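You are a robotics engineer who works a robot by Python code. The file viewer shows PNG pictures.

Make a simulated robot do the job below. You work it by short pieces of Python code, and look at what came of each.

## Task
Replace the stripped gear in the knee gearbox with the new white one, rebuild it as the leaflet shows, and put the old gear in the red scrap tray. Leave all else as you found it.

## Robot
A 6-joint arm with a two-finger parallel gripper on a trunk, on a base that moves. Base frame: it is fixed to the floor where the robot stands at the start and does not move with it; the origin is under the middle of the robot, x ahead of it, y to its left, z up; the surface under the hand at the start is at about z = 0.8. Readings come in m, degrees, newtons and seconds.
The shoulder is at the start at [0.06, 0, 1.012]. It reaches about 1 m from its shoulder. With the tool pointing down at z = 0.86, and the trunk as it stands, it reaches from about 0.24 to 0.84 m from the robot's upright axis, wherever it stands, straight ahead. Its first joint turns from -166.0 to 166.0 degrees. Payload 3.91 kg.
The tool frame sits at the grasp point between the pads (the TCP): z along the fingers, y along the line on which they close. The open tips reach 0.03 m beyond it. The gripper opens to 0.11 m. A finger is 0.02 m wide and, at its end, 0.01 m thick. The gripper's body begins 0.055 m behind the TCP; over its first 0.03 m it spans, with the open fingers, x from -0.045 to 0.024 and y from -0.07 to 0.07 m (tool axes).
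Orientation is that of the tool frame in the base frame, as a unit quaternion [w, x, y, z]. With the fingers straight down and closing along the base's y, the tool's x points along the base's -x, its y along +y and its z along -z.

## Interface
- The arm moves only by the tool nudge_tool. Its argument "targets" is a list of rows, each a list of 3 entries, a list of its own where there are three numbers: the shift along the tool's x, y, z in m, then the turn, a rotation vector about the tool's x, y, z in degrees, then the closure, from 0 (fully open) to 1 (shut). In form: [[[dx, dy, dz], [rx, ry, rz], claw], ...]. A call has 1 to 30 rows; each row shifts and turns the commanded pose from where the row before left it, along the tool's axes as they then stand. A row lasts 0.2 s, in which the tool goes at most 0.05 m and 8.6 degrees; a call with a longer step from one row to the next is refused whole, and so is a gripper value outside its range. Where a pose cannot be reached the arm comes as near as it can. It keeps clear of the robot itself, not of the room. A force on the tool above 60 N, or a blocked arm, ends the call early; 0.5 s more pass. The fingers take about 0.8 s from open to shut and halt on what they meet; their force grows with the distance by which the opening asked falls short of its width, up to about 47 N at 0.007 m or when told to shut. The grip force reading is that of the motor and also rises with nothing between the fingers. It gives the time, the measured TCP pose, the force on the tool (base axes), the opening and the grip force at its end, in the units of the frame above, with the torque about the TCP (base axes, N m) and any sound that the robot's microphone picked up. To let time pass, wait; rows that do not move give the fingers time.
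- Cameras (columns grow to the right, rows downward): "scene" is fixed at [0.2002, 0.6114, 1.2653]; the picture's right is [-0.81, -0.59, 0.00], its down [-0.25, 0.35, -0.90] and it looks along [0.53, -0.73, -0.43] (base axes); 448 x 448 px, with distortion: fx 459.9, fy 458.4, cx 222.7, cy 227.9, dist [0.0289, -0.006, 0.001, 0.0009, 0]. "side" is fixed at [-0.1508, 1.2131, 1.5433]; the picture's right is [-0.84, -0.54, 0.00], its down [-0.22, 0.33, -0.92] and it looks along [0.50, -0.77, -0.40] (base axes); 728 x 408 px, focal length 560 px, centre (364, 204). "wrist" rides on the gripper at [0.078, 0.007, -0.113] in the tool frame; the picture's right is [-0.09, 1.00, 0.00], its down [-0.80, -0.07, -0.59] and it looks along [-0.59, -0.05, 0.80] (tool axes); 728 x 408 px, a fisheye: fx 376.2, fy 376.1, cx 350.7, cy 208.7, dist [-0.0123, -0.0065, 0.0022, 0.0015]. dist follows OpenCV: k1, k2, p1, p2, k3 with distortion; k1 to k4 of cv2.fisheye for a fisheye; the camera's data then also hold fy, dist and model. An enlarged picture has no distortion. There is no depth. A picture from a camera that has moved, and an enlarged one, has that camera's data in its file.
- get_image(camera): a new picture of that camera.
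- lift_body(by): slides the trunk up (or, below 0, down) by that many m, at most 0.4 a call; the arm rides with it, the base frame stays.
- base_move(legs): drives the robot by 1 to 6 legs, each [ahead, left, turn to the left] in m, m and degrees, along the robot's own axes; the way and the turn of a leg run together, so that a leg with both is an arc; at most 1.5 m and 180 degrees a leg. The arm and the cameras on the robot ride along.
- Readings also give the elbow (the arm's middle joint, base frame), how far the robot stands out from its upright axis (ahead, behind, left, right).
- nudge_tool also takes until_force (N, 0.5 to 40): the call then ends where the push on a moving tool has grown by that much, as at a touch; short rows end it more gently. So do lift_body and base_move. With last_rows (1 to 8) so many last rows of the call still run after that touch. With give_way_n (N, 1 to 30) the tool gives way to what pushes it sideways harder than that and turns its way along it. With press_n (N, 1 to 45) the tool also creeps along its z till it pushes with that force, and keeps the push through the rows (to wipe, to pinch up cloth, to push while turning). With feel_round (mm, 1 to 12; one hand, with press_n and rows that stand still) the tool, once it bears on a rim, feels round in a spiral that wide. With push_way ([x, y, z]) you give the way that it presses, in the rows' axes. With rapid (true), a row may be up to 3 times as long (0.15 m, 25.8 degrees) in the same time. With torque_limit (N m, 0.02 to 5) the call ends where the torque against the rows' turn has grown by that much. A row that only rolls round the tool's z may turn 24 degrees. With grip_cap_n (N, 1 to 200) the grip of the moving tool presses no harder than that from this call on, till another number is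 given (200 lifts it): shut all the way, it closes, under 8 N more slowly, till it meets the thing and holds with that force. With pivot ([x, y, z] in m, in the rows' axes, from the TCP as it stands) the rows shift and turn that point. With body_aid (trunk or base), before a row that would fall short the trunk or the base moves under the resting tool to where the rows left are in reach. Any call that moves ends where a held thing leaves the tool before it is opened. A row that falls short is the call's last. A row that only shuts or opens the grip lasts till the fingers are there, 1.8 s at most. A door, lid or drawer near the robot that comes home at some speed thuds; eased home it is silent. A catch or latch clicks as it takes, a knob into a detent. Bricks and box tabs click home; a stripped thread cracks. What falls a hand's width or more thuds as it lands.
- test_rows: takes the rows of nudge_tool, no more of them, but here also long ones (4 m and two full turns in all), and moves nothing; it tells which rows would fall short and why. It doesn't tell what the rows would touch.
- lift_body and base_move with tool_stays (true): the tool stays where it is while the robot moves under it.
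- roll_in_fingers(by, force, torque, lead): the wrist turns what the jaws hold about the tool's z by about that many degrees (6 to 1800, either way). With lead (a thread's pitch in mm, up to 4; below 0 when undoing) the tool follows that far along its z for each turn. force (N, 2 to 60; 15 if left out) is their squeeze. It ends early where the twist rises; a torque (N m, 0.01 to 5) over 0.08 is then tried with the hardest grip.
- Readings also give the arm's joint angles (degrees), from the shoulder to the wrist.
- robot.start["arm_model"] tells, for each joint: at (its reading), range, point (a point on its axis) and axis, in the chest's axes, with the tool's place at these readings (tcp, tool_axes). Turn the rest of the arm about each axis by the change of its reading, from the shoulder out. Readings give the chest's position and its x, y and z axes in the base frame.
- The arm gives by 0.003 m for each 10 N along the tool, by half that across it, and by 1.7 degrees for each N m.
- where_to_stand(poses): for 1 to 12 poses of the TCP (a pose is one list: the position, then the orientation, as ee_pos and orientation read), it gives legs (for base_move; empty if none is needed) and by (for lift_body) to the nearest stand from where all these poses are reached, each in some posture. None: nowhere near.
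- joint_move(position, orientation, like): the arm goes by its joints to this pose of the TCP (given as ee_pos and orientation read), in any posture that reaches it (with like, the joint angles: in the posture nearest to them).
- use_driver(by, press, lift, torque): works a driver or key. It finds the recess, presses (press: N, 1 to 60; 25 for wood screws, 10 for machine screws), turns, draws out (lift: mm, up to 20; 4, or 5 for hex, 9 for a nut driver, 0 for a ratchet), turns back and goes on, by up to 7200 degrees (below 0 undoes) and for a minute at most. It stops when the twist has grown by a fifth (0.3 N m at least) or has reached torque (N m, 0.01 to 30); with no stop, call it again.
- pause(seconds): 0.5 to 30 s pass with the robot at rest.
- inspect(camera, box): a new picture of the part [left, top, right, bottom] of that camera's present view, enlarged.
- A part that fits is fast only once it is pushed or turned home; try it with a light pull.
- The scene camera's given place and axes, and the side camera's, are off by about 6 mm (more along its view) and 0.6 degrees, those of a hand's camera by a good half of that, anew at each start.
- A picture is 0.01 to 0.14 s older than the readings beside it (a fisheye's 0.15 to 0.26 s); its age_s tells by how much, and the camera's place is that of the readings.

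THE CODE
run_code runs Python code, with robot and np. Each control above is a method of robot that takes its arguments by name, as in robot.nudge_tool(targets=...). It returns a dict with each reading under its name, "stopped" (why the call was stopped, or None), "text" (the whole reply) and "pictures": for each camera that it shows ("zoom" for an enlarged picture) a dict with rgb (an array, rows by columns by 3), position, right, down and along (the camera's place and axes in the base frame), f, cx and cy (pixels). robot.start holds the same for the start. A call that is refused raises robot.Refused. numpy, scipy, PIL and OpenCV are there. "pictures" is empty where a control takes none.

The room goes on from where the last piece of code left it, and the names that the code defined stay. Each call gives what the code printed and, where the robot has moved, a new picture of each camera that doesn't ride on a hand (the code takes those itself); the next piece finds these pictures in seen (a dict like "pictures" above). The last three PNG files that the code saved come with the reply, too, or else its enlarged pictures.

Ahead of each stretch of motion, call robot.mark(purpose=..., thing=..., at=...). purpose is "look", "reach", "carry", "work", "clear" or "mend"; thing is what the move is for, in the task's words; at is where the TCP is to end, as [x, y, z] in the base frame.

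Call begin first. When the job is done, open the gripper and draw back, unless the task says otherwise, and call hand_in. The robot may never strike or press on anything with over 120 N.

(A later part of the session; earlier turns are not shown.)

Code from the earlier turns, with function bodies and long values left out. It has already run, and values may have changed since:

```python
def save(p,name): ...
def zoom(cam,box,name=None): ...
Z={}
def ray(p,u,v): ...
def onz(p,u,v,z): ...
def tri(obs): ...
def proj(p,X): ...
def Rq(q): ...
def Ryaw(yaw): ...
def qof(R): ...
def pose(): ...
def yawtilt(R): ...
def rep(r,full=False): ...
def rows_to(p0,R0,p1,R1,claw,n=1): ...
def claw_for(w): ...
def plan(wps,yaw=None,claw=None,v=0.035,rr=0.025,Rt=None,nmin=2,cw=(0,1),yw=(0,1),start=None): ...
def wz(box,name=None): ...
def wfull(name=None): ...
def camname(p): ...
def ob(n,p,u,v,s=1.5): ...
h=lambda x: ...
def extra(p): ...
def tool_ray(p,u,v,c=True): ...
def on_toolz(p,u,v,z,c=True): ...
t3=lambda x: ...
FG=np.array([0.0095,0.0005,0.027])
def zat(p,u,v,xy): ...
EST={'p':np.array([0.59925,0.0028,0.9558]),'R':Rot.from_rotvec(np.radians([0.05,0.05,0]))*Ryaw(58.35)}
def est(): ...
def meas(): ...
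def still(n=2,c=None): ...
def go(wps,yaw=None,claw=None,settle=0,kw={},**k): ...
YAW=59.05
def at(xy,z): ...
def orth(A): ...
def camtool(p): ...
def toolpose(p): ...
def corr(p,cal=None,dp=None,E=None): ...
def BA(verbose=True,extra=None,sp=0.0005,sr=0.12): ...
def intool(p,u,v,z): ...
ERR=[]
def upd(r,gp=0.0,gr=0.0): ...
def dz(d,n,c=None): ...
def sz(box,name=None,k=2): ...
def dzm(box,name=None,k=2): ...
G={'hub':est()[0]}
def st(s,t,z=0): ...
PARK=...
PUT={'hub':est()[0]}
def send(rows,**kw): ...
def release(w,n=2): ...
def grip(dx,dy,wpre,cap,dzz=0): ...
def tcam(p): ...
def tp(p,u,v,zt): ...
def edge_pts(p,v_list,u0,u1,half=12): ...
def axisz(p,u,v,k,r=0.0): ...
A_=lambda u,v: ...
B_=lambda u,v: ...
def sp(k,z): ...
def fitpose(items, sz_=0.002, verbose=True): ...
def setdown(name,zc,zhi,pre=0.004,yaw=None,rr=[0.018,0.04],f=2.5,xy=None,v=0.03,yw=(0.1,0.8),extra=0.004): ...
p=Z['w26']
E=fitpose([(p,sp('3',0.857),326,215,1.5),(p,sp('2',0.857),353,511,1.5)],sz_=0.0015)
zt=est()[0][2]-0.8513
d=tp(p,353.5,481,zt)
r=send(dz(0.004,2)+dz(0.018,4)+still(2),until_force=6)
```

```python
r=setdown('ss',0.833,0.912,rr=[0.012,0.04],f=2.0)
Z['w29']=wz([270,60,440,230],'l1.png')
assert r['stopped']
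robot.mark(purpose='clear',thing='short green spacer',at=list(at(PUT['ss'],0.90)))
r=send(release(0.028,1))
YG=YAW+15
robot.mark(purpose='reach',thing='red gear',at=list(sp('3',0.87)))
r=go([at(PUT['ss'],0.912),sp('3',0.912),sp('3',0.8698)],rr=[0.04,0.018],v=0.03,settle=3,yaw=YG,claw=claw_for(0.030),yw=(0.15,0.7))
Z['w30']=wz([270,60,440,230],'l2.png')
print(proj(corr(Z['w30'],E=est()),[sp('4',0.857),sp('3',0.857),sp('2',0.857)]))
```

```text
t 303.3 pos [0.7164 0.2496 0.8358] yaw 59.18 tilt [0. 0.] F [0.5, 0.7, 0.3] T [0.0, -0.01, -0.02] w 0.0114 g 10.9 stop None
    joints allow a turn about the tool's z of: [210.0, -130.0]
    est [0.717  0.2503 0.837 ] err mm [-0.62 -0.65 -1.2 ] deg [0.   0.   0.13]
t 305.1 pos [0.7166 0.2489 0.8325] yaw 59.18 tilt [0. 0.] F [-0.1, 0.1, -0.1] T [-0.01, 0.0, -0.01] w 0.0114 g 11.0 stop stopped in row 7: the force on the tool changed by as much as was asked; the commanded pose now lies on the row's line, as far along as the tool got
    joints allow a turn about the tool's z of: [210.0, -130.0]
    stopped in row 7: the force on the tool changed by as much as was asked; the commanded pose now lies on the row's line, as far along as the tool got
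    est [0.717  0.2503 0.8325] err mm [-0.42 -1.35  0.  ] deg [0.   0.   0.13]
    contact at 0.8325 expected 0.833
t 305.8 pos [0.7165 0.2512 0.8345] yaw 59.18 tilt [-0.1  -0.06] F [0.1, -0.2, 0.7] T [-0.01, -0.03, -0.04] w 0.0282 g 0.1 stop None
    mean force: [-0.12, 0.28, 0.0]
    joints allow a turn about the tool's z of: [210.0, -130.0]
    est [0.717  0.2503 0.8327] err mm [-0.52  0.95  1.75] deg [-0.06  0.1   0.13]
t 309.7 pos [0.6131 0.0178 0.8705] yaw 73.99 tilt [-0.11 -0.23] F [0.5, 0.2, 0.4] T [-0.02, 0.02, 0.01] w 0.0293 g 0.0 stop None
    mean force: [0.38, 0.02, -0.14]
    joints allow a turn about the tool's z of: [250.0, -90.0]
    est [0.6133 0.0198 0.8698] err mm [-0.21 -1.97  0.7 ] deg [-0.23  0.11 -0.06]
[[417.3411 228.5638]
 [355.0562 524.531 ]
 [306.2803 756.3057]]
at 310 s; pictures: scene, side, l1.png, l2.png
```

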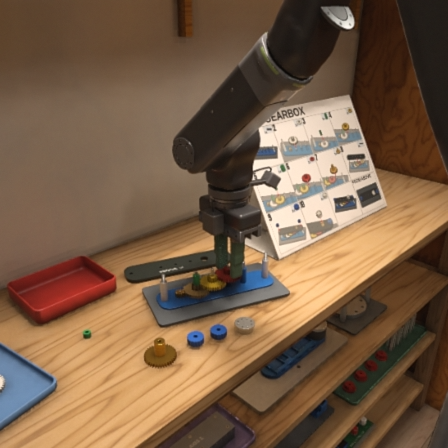

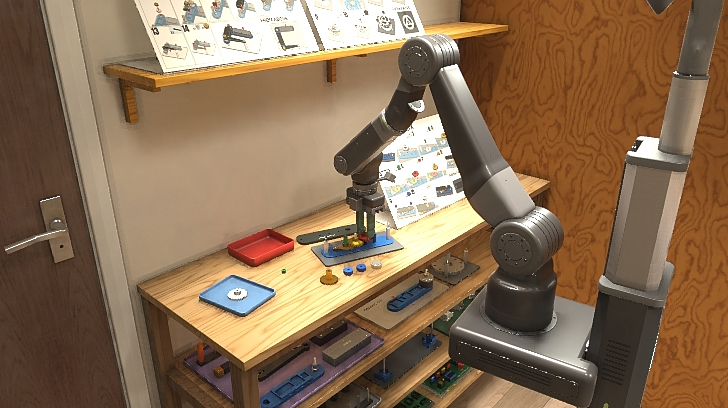

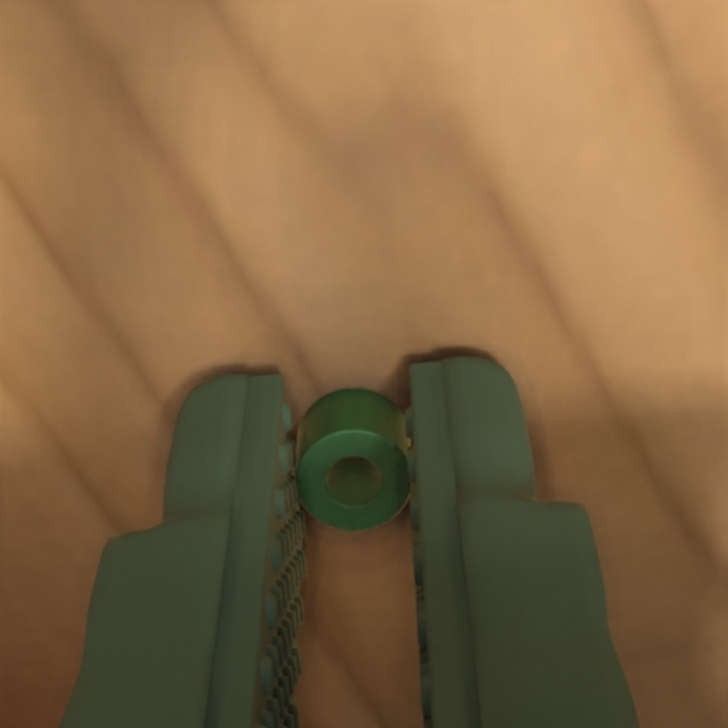

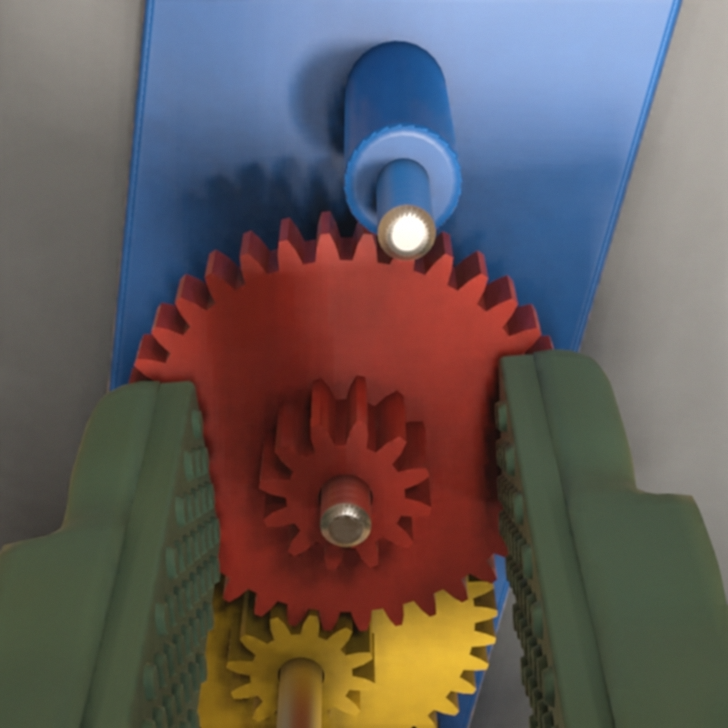

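```python
p=Z['w30']
E=fitpose([(p,sp('4',0.857),407.5,233,1.5),(p,sp('3',0.857),346,529,1.5)],sz_=0.0015)
zt=0.5*(est()[0][2]+E[0][2])-0.857
d=tp(p,346,529,zt);print(d*1000)
EST['p']=np.array([E[0][0],E[0][1],0.5*(est()[0][2]+E[0][2])])
r=grip(float(d[0]),float(d[1]),0.023,18)
Z['w31']=wz([270,60,440,230],'l1.png');G['red']=est()
robot.mark(purpose='carry',thing='red gear',at=list(at(PARK['red'],0.838)))
r=send(dz(0.004,2)+dz(0.024,5)+still(2),until_force=6)
Z['w32']=wz([270,30,440,200],'l2.png')
Z['s32']=sz([175,230,250,305],'l3.png')
```

```text
fit s 73.46 t 1.16 z 869.78 yaw 74.08 tilt [-0.12 -0.2 ] res [-0.1  0.2  0.2 -0.3] sd z 0.76
[-0.4241 -0.9163 12.7896]
t 312.4 pos [0.6125 0.0184 0.87  ] yaw 74.15 tilt [0.02 0.16] F [-4.3, 0.1, 2.7] T [0.01, 0.12, 0.06] w 0.0127 g 14.5 stop None
    mean force: [-1.07, -0.18, 0.93]
    joints allow a turn about the tool's z of: [250.0, -90.0]
    est [0.6134 0.0199 0.8698] err mm [-0.88 -1.45  0.21] deg [ 0.16 -0.02  0.1 ]
t 314.5 pos [0.6155 0.0205 0.8991] yaw 74.15 tilt [-0.14  0.18] F [-0.5, -0.5, -0.8] T [-0.01, -0.01, -0.02] w 0.0127 g 15.2 stop None
    mean force: [-0.13, 0.08, -0.07]
    joints allow a turn about the tool's z of: [250.0, -90.0]
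    est [0.6134 0.0199 0.8978] err mm [2.12 0.65 1.31] deg [0.18 0.14 0.1 ]
at 315 s; pictures: scene, side, l1.png, l2.png, l3.png
```

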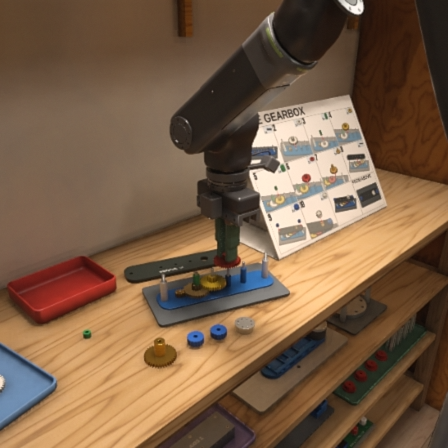

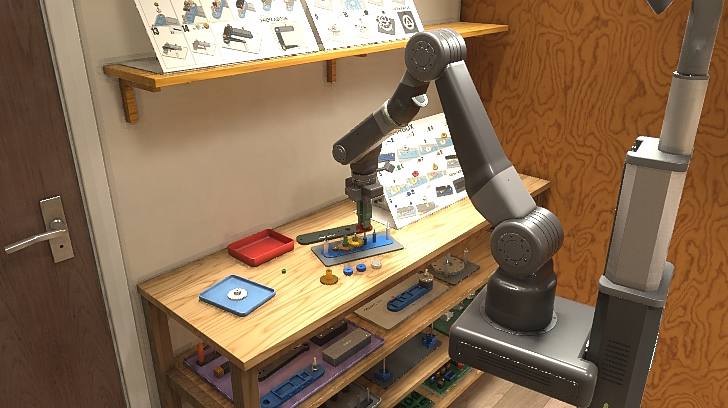

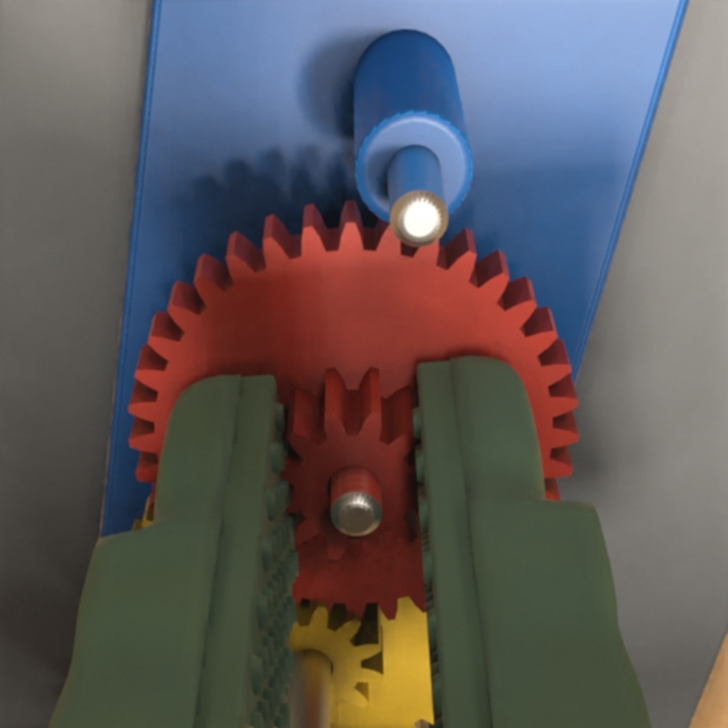

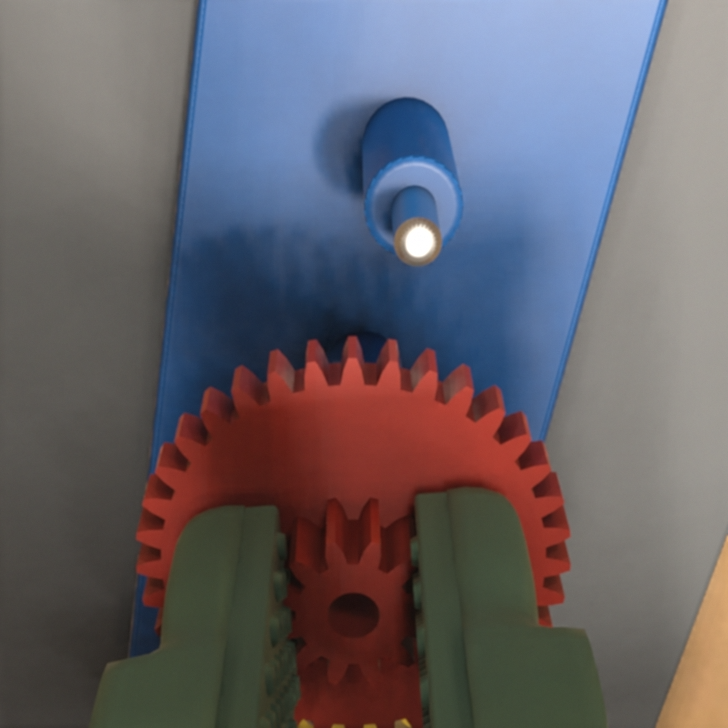

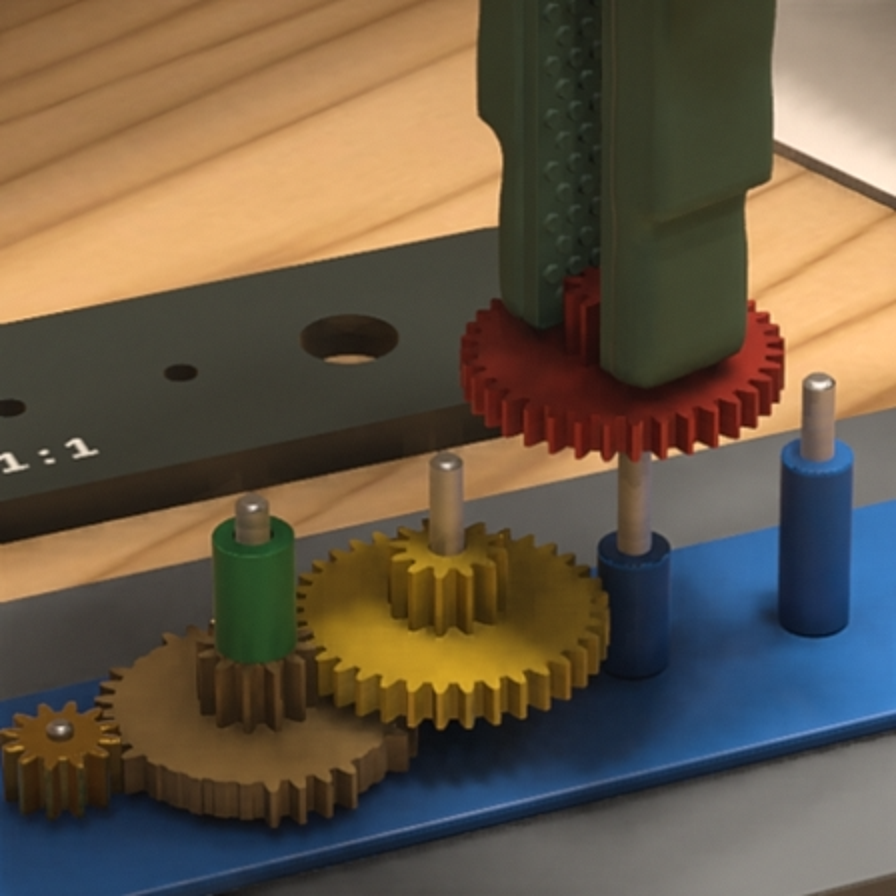

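```python
r=setdown('red',0.8379,0.918,rr=[0.01,0.04])
Z['w33']=wz([270,60,440,230],'l1.png')
assert r['stopped']
robot.mark(purpose='clear',thing='red gear',at=list(at(PUT['red'],0.90)))
r=send(release(0.030,1))
robot.mark(purpose='reach',thing='long green spacer',at=list(sp('1',0.864)))
r=go([at(PUT['red'],0.912),sp('1',0.912),sp('1',0.8640)],rr=[0.035,0.018],v=0.03,settle=3,yaw=YAW,claw=claw_for(0.030),yw=(0.15,0.7))
Z['w34']=wz([270,60,440,230],'l2.png')
print(proj(corr(Z['w34'],E=est()),[sp('2',0.857),sp('1',0.857),sp('1',0.8514)]))
```

```text
t 318.0 pos [0.6258 0.2713 0.8403] yaw 74.15 tilt [-0.07  0.09] F [-0.3, -0.8, 0.4] T [0.02, 0.01, 0.0] w 0.0127 g 15.1 stop None
    joints allow a turn about the tool's z of: [220.0, -120.0]
    est [0.6244 0.2708 0.8419] err mm [ 1.4   0.49 -1.6 ] deg [0.09 0.07 0.1 ]
t 319.6 pos [0.6256 0.2713 0.8383] yaw 74.15 tilt [-0.07  0.09] F [0.1, 0.1, -0.2] T [0.02, -0.01, 0.01] w 0.0127 g 14.7 stop stopped in row 5: the force on the tool changed by as much as was asked; the commanded pose now lies on the row's line, as far along as the tool got
    joints allow a turn about the tool's z of: [220.0, -120.0]
    stopped in row 5: the force on the tool changed by as much as was asked; the commanded pose now lies on the row's line, as far along as the tool got
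    est [0.6244 0.2708 0.8383] err mm [1.2  0.49 0.  ] deg [0.09 0.07 0.1 ]
    contact at 0.8383 expected 0.8379
t 320.3 pos [0.6257 0.2713 0.8386] yaw 74.06 tilt [-0.23  0.11] F [0.3, -0.2, 0.0] T [-0.01, 0.03, 0.0] w 0.0299 g 0.0 stop None
    mean force: [0.01, -0.26, -0.18]
    joints allow a turn about the tool's z of: [220.0, -120.0]
    est [0.6244 0.2708 0.8381] err mm [1.3  0.49 0.5 ] deg [0.11 0.23 0.01]
t 323.8 pos [0.6443 0.0702 0.8666] yaw 58.82 tilt [0. 0.] F [-0.2, -0.2, -0.1] T [-0.01, 0.0, -0.03] w 0.0299 g 0.2 stop None
    mean force: [0.04, 0.16, 0.07]
    joints allow a turn about the tool's z of: [230.0, -110.0]
    est [0.6442 0.0712 0.864 ] err mm [ 0.13 -1.03  2.6 ] deg [-0.   -0.   -0.23]
[[324.2397 251.0004]
 [355.2591 557.4961]
 [355.063  525.6322]]
at 324 s; pictures: scene, side, l1.png, l2.png
```

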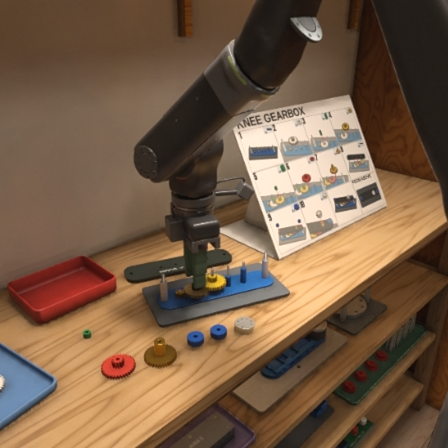

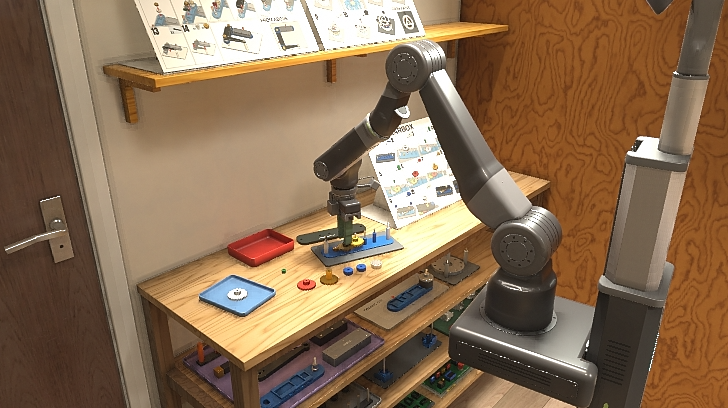

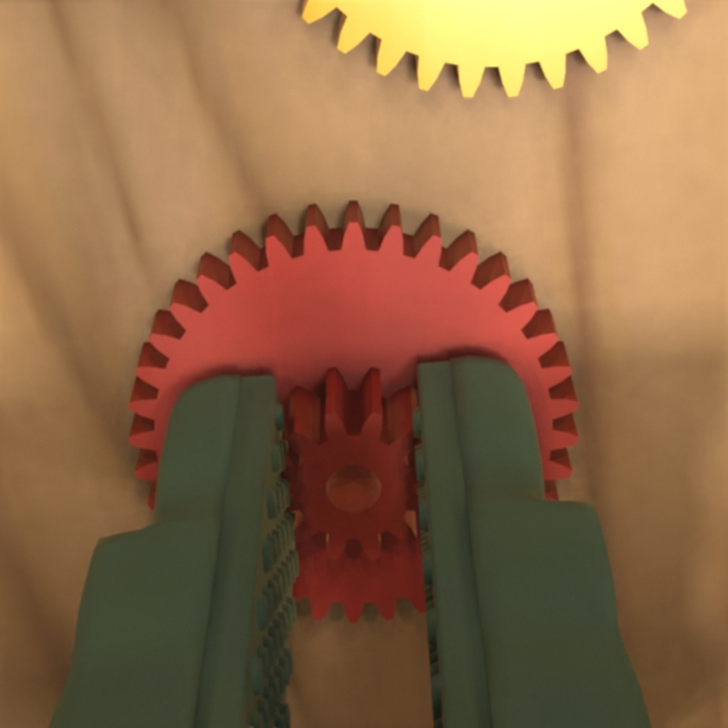

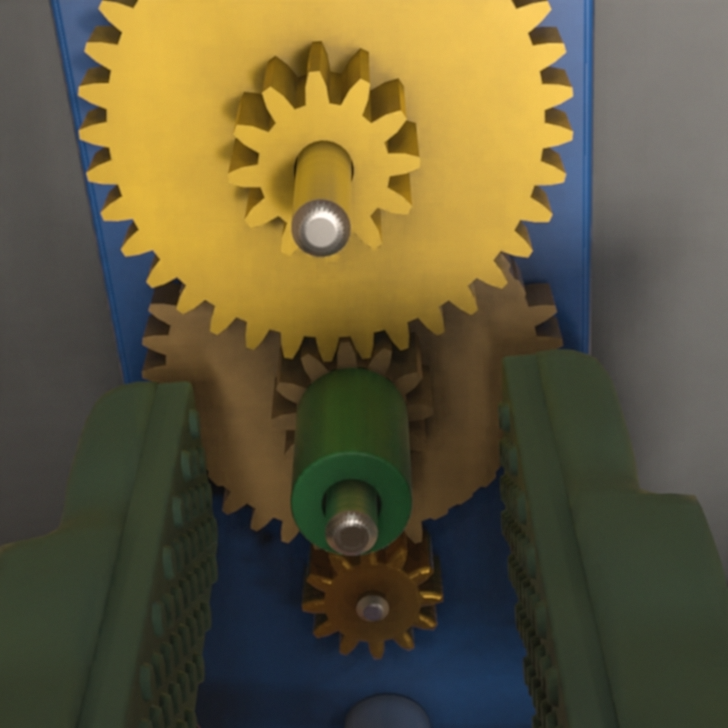

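```python
p=Z['w34']
E=fitpose([(p,sp('2',0.857),320.5,231,1.5),(p,sp('1',0.857),351.5,537,1.5)],sz_=0.003)
print(proj(corr(p,E=E),sp('m',0.8265)))
Z['s34']=sz([165,240,240,315],'l2.png')
w=0.0299/2+FG[1]
for E_ in (est(),E):
    print([(proj(corr(Z['s34']),E_[0]+E_[1].apply([sx*FG[0],sy*w,FG[2]]))[0]*2+0.5).round(1) for sx,sy in [(-1,-1),(-1,1)]])
for e in ERR[-14:]: print(e[0],(e[2]*1000).round(1))
```

```text
fit s 134.80 t 0.67 z 866.35 yaw 59.02 tilt [ 0.05 -0.01] res [-0.1  0.   0.1 -0.1] sd z 0.81
[[372.6651 608.887 ]]
[array([277.6, 461.1]), array([351.5, 567.4])]
[array([272.4, 449.2]), array([346.2, 555.4])]
292.1 [-0.7  0.3  0.5]
295.5 [-0.2 -1.8  2.2]
298.2 [-0.3 -1.1  1.3]
300.0 [ 0.5  0.6 -0.7]
303.3 [-0.6 -0.7 -1.2]
305.1 [-0.4 -1.4  0. ]
305.8 [-0.5  0.9  1.8]
309.7 [-0.2 -2.   0.7]
312.4 [-0.9 -1.5  0.2]
314.5 [2.1 0.6 1.3]
318.0 [ 1.4  0.5 -1.6]
319.6 [1.2 0.5 0. ]
320.3 [1.3 0.5 0.5]
323.8 [ 0.1 -1.   2.6]
at 324 s; pictures: l2.png
```

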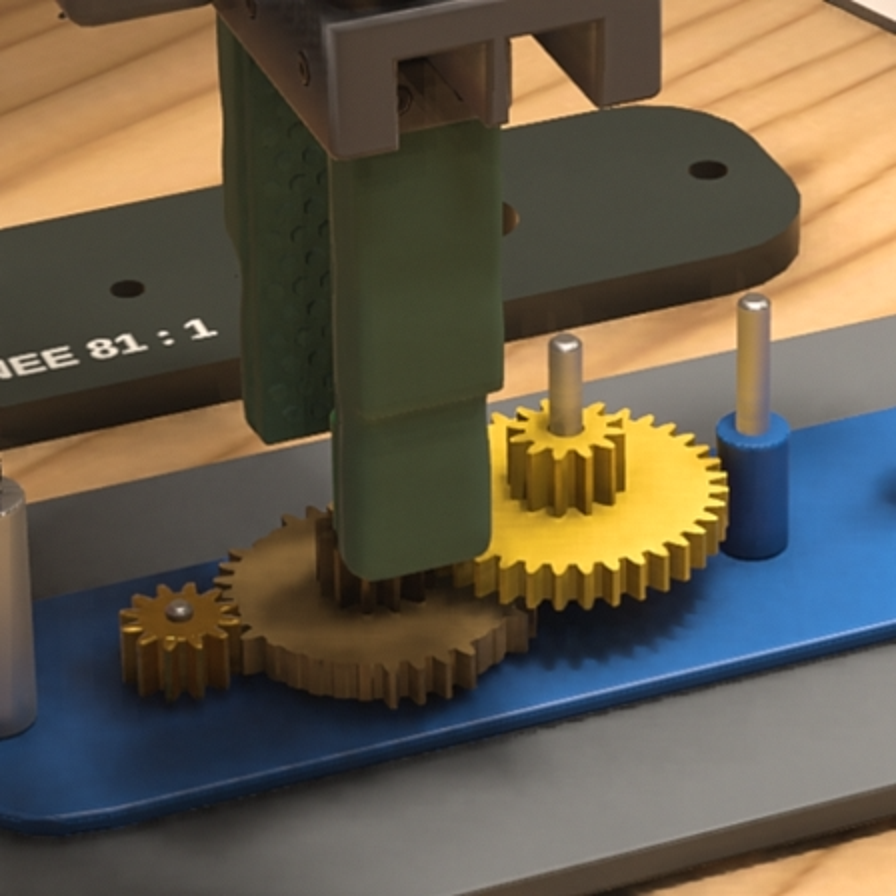

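```python
EST['p']=E[0].copy()
d=tp(p,351.5,537,E[0][2]-0.857);print(d*1000)
r=grip(float(d[0]),float(d[1]),0.018,12,dzz=0.001)
Z['w35']=wz([270,60,440,230],'l1.png');G['ls']=est()
robot.mark(purpose='carry',thing='long green spacer',at=list(at(PARK['ls'],0.836)))
r=send(dz(0.004,2)+dz(0.026,5)+still(2),until_force=6)
Z['w36']=wz([270,30,440,200],'l2.png')
Z['s36']=sz([165,230,240,305],'l3.png')
```

```text
[ 0.7971 -0.281   9.3524]
t 326.0 pos [0.645  0.07   0.8645] yaw 58.92 tilt [ 0.01 -0.26] F [0.1, 0.3, 0.5] T [0.0, 0.02, 0.0] w 0.0109 g 14.6 stop None
    mean force: [-0.24, 0.03, 0.24]
    joints allow a turn about the tool's z of: [230.0, -110.0]
    est [0.6442 0.0712 0.8654] err mm [ 0.81 -1.22 -0.85] deg [-0.26 -0.01 -0.13]
t 328.0 pos [0.6434 0.0712 0.8939] yaw 58.92 tilt [ 0.01 -0.26] F [0.2, -0.6, 0.1] T [-0.01, 0.0, 0.02] w 0.0109 g 14.9 stop None
    mean force: [-0.29, 0.3, 0.11]
    joints allow a turn about the tool's z of: [230.0, -110.0]
    est [0.6442 0.0712 0.8954] err mm [-0.79 -0.02 -1.45] deg [-0.26 -0.01 -0.13]
at 328 s; pictures: scene, side, l1.png, l2.png, l3.png
```

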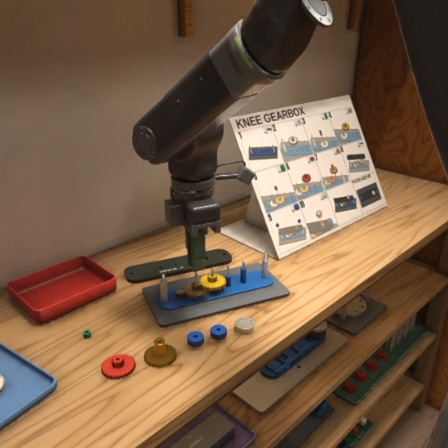

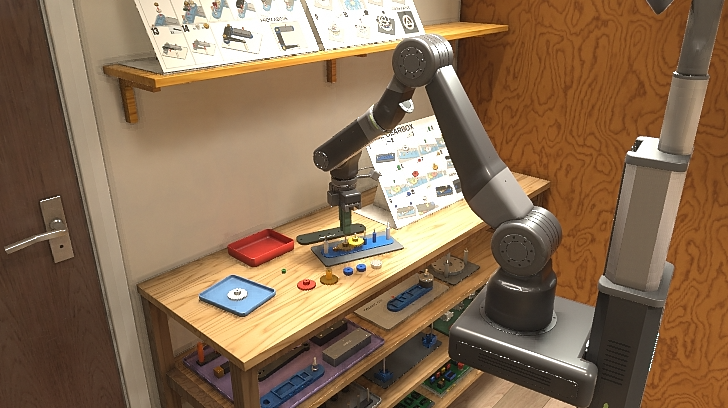

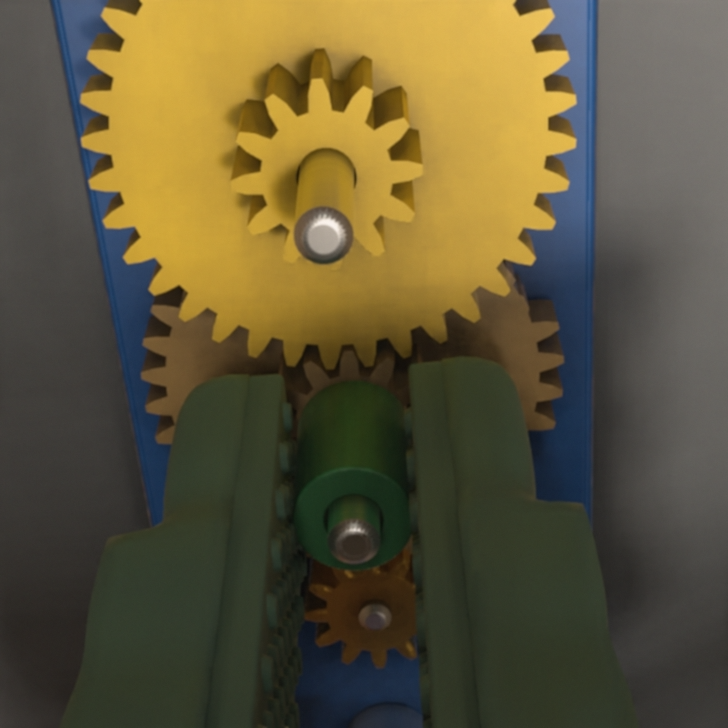

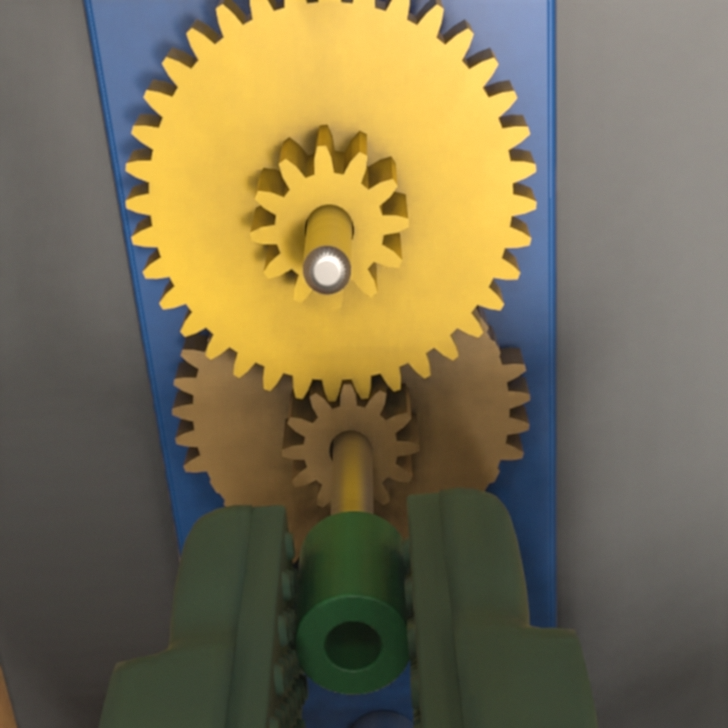

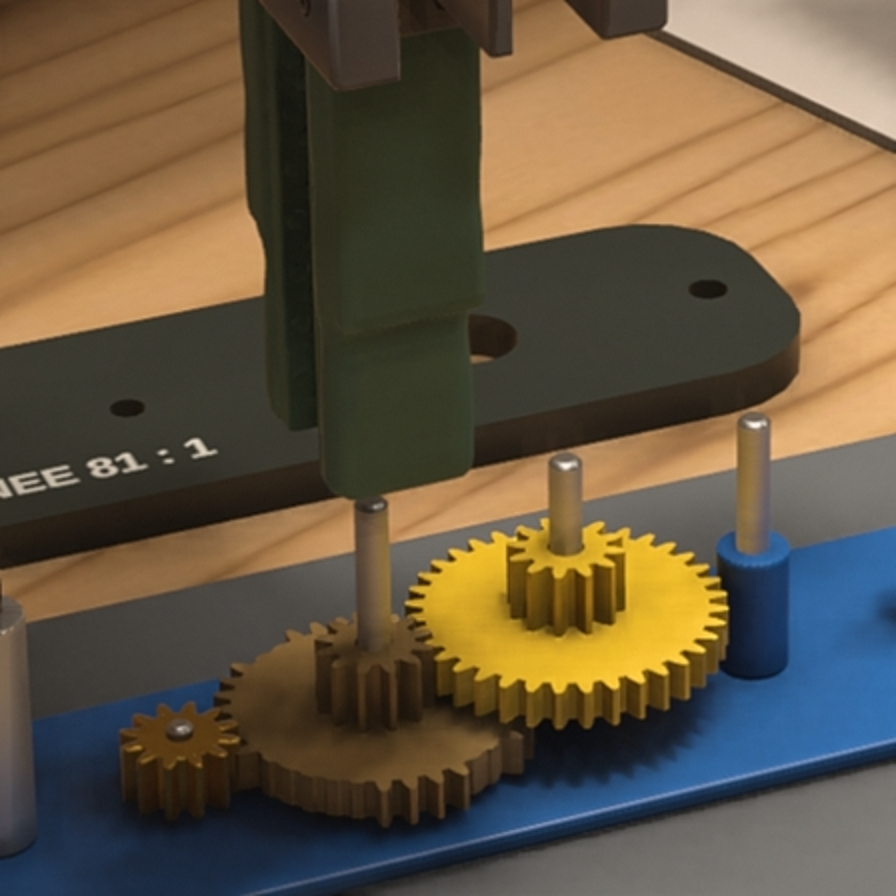

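```python
r=setdown('ls',0.8355,0.915,rr=[0.01,0.04],f=2.0,pre=0.005)
Z['w37']=wz([270,60,440,230],'l1.png')
assert r['stopped']
robot.mark(purpose='clear',thing='long green spacer',at=list(at(PUT['ls'],0.90)))
r=send(release(0.028,1))
robot.mark(purpose='reach',thing='yellow gear',at=list(sp('2',0.861)))
r=go([at(PUT['ls'],0.912),sp('2',0.912),sp('2',0.8615)],rr=[0.035,0.018],v=0.03,settle=3,yaw=YG,claw=claw_for(0.030),yw=(0.15,0.7))
Z['w38']=wz([270,60,440,230],'l2.png')
print(proj(corr(Z['w38'],E=est()),[sp('3',0.857),sp('2',0.857)]))
```

```text
t 331.2 pos [0.7359 0.2787 0.8382] yaw 58.98 tilt [-0.06  0.1 ] F [-0.5, -0.6, 0.4] T [-0.03, -0.02, 0.05] w 0.0109 g 14.4 stop None
    joints allow a turn about the tool's z of: [210.0, -130.0]
    est [0.735  0.2803 0.8405] err mm [ 0.88 -1.57 -2.3 ] deg [ 0.1   0.06 -0.07]
t 333.1 pos [0.7348 0.2804 0.8347] yaw 58.98 tilt [-0.06  0.1 ] F [0.3, 0.2, -0.6] T [0.02, 0.0, 0.02] w 0.0109 g 14.7 stop stopped in row 7: the force on the tool changed by as much as was asked; the commanded pose now lies on the row's line, as far along as the tool got
    joints allow a turn about the tool's z of: [210.0, -130.0]
    stopped in row 7: the force on the tool changed by as much as was asked; the commanded pose now lies on the row's line, as far along as the tool got
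    est [0.735  0.2803 0.8347] err mm [-0.22  0.13  0.  ] deg [ 0.1   0.06 -0.07]
    contact at 0.8347 expected 0.8355
t 333.6 pos [0.7348 0.2803 0.8348] yaw 58.98 tilt [0. 0.] F [0.5, 0.7, -0.2] T [0.01, -0.05, 0.02] w 0.0283 g 0.1 stop None
    mean force: [0.01, 0.07, -0.21]
    joints allow a turn about the tool's z of: [210.0, -130.0]
    est [0.735  0.2803 0.8351] err mm [-0.22  0.03 -0.3 ] deg [-0.   -0.   -0.07]
t 337.7 pos [0.6287 0.0444 0.8609] yaw 73.99 tilt [ 0.3  -0.21] F [1.3, -0.8, -0.3] T [0.04, -0.01, 0.02] w 0.03 g 0.1 stop None
    mean force: [0.03, 0.19, -0.3]
    joints allow a turn about the tool's z of: [250.0, -90.0]
    est [0.6287 0.0455 0.8615] err mm [-0.04 -1.1  -0.6 ] deg [-0.21 -0.3  -0.06]
[[421.1413 266.9704]
 [355.3507 572.3944]]
at 338 s; pictures: scene, side, l1.png, l2.png
```

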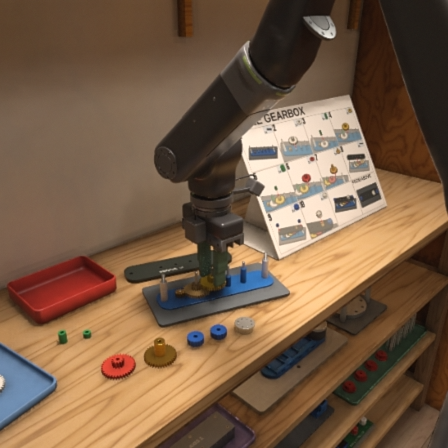

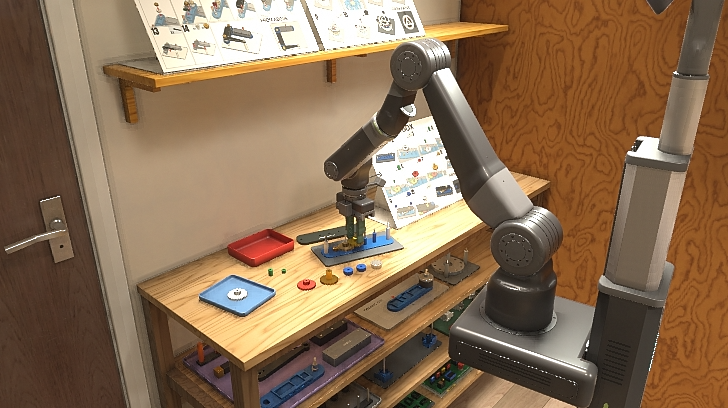

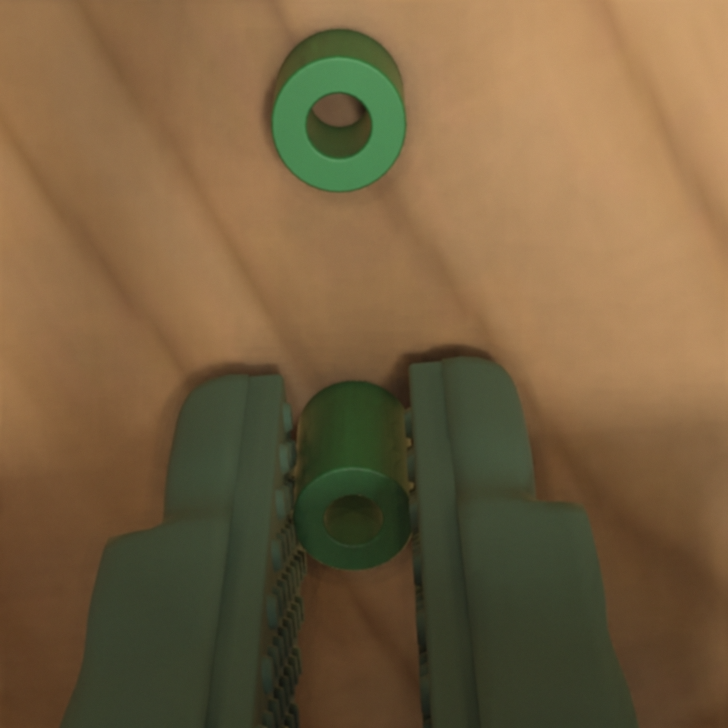

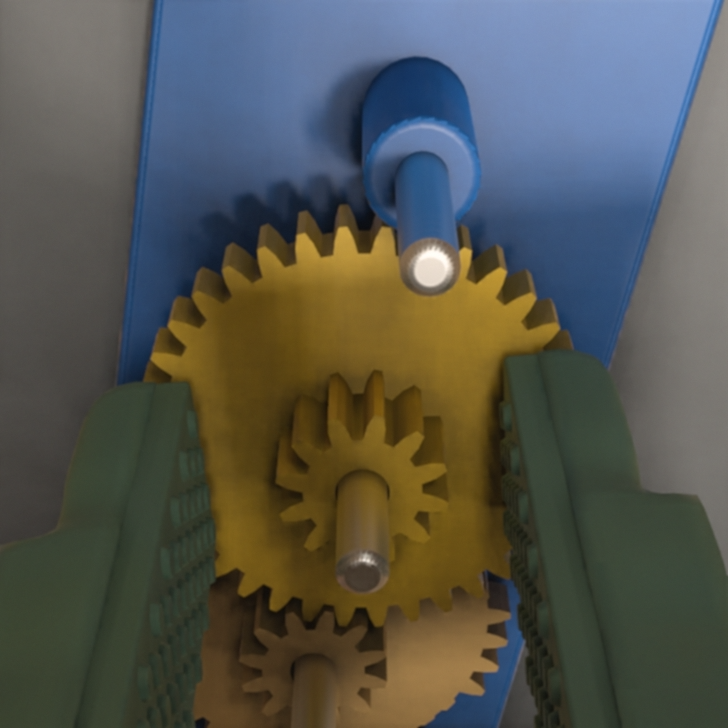

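```python
p=Z['w38']
E=fitpose([(p,sp('3',0.857),430.5,269,1.5),(p,sp('2',0.857),363,577,1.5)],sz_=0.0015)
EST['p']=E[0].copy()
d=tp(p,363,577,E[0][2]-0.857);print(d*1000)
r=grip(float(d[0]),float(d[1]),0.022,18,dzz=float(E[0][2]-0.8607))
Z['w39']=wz([270,60,440,230],'l1.png');G['yel']=est()
robot.mark(purpose='carry',thing='yellow gear',at=list(at(PARK['yel'],0.838)))
r=send(dz(0.004,2)+dz(0.032,6)+still(2),until_force=6)
Z['w40']=wz([270,30,440,200],'l2.png')
Z['s40']=sz([165,235,240,310],'l3.png')
```

```text
fit s 104.43 t -0.21 z 860.29 yaw 74.03 tilt [ 0.29 -0.19] res [-0.   0.1  0.  -0.1] sd z 0.70
[0.2432 0.7182 3.29  ]
t 340.3 pos [0.628  0.0445 0.8611] yaw 73.99 tilt [ 0.07 -0.09] F [1.3, -0.8, 0.2] T [-0.01, -0.04, -0.03] w 0.0128 g 18.1 stop None
    mean force: [0.04, 0.28, 0.14]
    joints allow a turn about the tool's z of: [250.0, -90.0]
    est [0.6287 0.0455 0.8607] err mm [-0.73 -1.02  0.4 ] deg [-0.09 -0.07 -0.06]
t 342.5 pos [0.6286 0.0443 0.8978] yaw 73.99 tilt [ 0.07 -0.09] F [0.2, -0.5, 0.4] T [-0.01, 0.02, -0.04] w 0.0127 g 16.9 stop None
    mean force: [0.25, 0.19, -0.15]
    joints allow a turn about the tool's z of: [250.0, -90.0]
    est [0.6287 0.0455 0.8967] err mm [-0.13 -1.22  1.1 ] deg [-0.09 -0.07 -0.06]
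at 343 s; pictures: scene, side, l1.png, l2.png, l3.png
```

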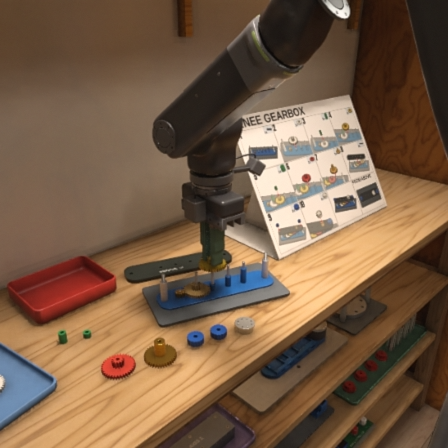

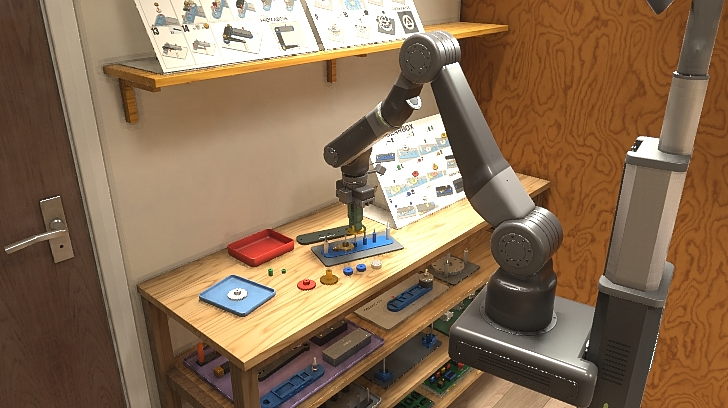

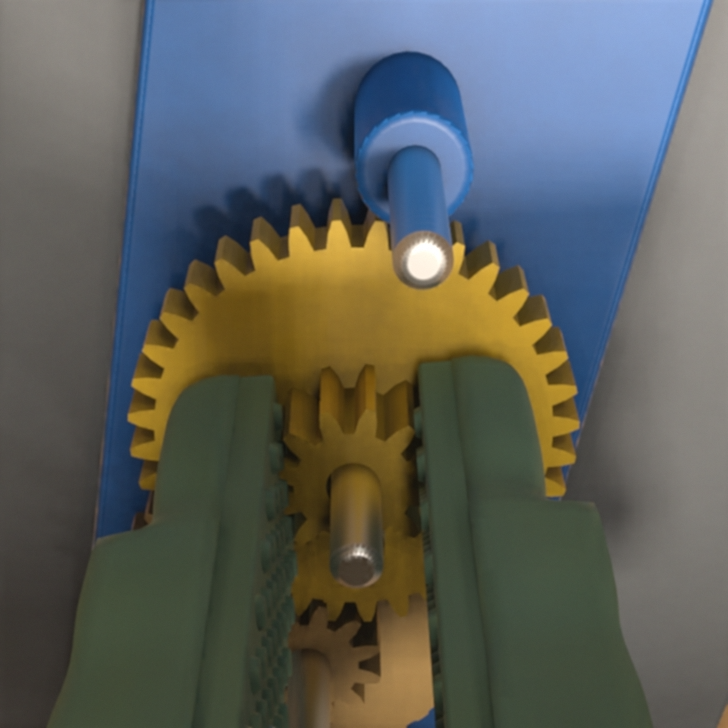

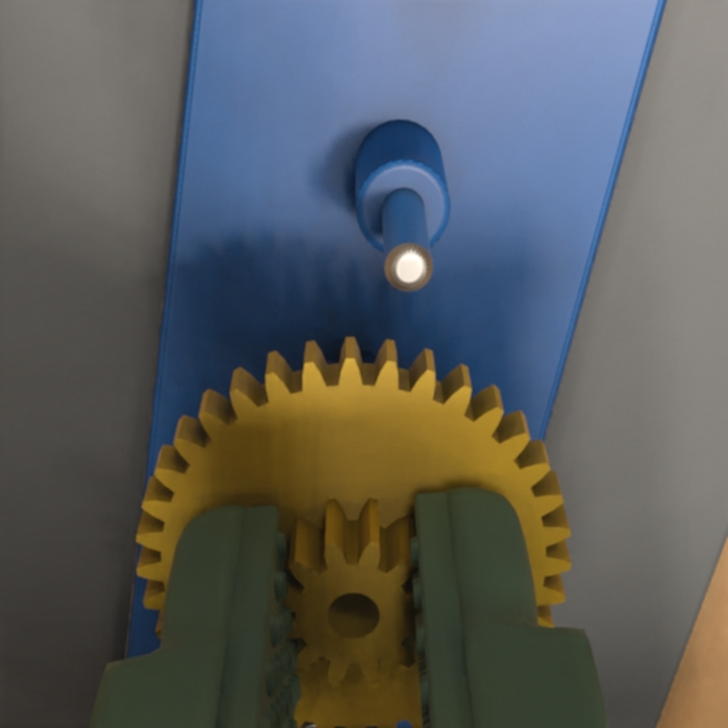

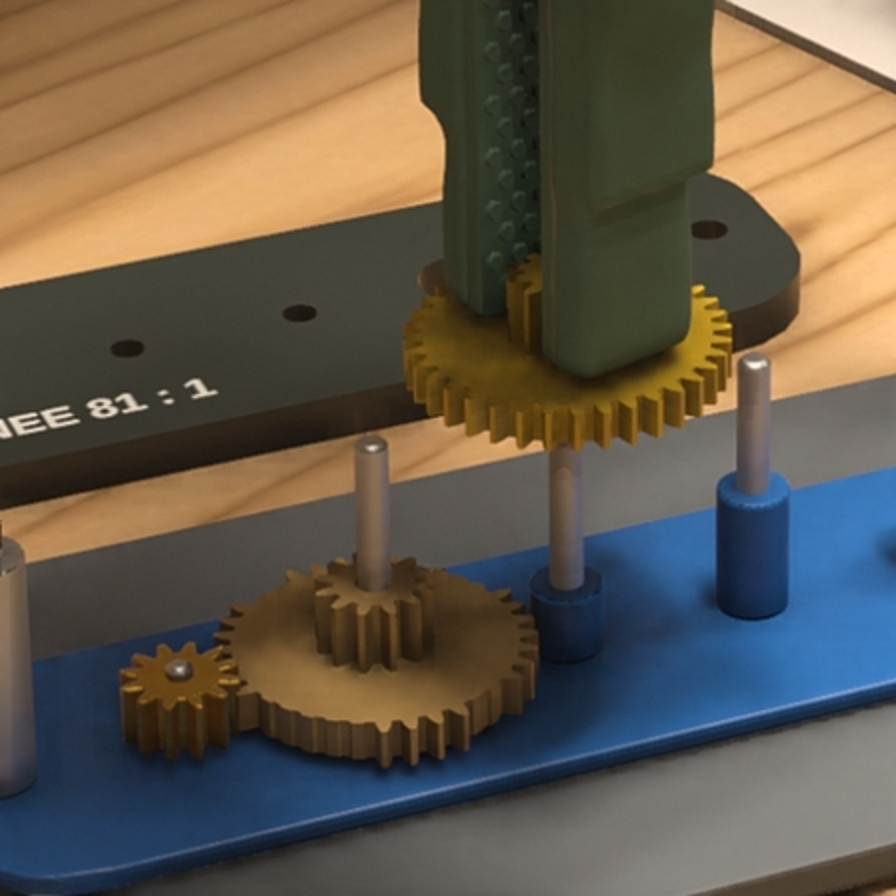

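```python
r=setdown('yel',0.8378,0.918,rr=[0.01,0.04])
Z['w41']=wz([270,60,440,230],'l1.png')
assert r['stopped']
robot.mark(purpose='clear',thing='yellow gear',at=list(at(PUT['yel'],0.90)))
r=send(release(0.030,1))
robot.mark(purpose='reach',thing='stripped gear',at=list(sp('1',0.852)))
r=go([at(PUT['yel'],0.912),sp('1',0.912),sp('1',0.8528)],rr=[0.025,0.018],v=0.03,settle=3,yaw=YG,claw=claw_for(0.030))
Z['w42']=wz([270,60,440,230],'l2.png')
print(proj(corr(Z['w42'],E=est()),[sp('2',0.857),sp('1',0.857)]))
```

```text
t 345.3 pos [0.6897 0.2091 0.8413] yaw 73.99 tilt [-0.09 -0.07] F [-0.2, -0.6, -0.3] T [-0.01, 0.01, 0.04] w 0.0127 g 17.7 stop None
    joints allow a turn about the tool's z of: [230.0, -110.0]
    est [0.6913 0.2074 0.8418] err mm [-1.6   1.73 -0.5 ] deg [-0.07  0.09 -0.06]
t 346.9 pos [0.6906 0.2069 0.8381] yaw 73.99 tilt [-0.09 -0.07] F [-0.5, 0.2, 0.1] T [-0.05, 0.01, 0.0] w 0.0127 g 17.5 stop stopped in row 5: the force on the tool changed by as much as was asked; the commanded pose now lies on the row's line, as far along as the tool got
    joints allow a turn about the tool's z of: [230.0, -110.0]
    stopped in row 5: the force on the tool changed by as much as was asked; the commanded pose now lies on the row's line, as far along as the tool got
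    est [0.6913 0.2074 0.8381] err mm [-0.7  -0.47  0.  ] deg [-0.07  0.09 -0.06]
    contact at 0.8381 expected 0.8378
t 347.7 pos [0.6906 0.2083 0.8386] yaw 73.99 tilt [-0.09 -0.07] F [-0.4, 0.7, 0.2] T [-0.04, 0.02, -0.01] w 0.0301 g 0.0 stop None
    mean force: [0.02, 0.36, -0.03]
    joints allow a turn about the tool's z of: [230.0, -110.0]
    est [0.6913 0.2074 0.8379] err mm [-0.7   0.93  0.65] deg [-0.07  0.09 -0.06]
t 350.9 pos [0.6442 0.0698 0.8549] yaw 73.99 tilt [-0.09 -0.07] F [-0.9, 0.4, 0.1] T [0.0, -0.01, -0.03] w 0.0301 g 0.0 stop None
    mean force: [-0.27, -0.32, -0.24]
    joints allow a turn about the tool's z of: [240.0, -90.0]
    est [0.6442 0.0712 0.8528] err mm [ 0.03 -1.43  2.1 ] deg [-0.07  0.09 -0.06]
[[425.6061 312.0955]
 [355.6918 627.8155]]
at 351 s; pictures: scene, side, l1.png, l2.png
```

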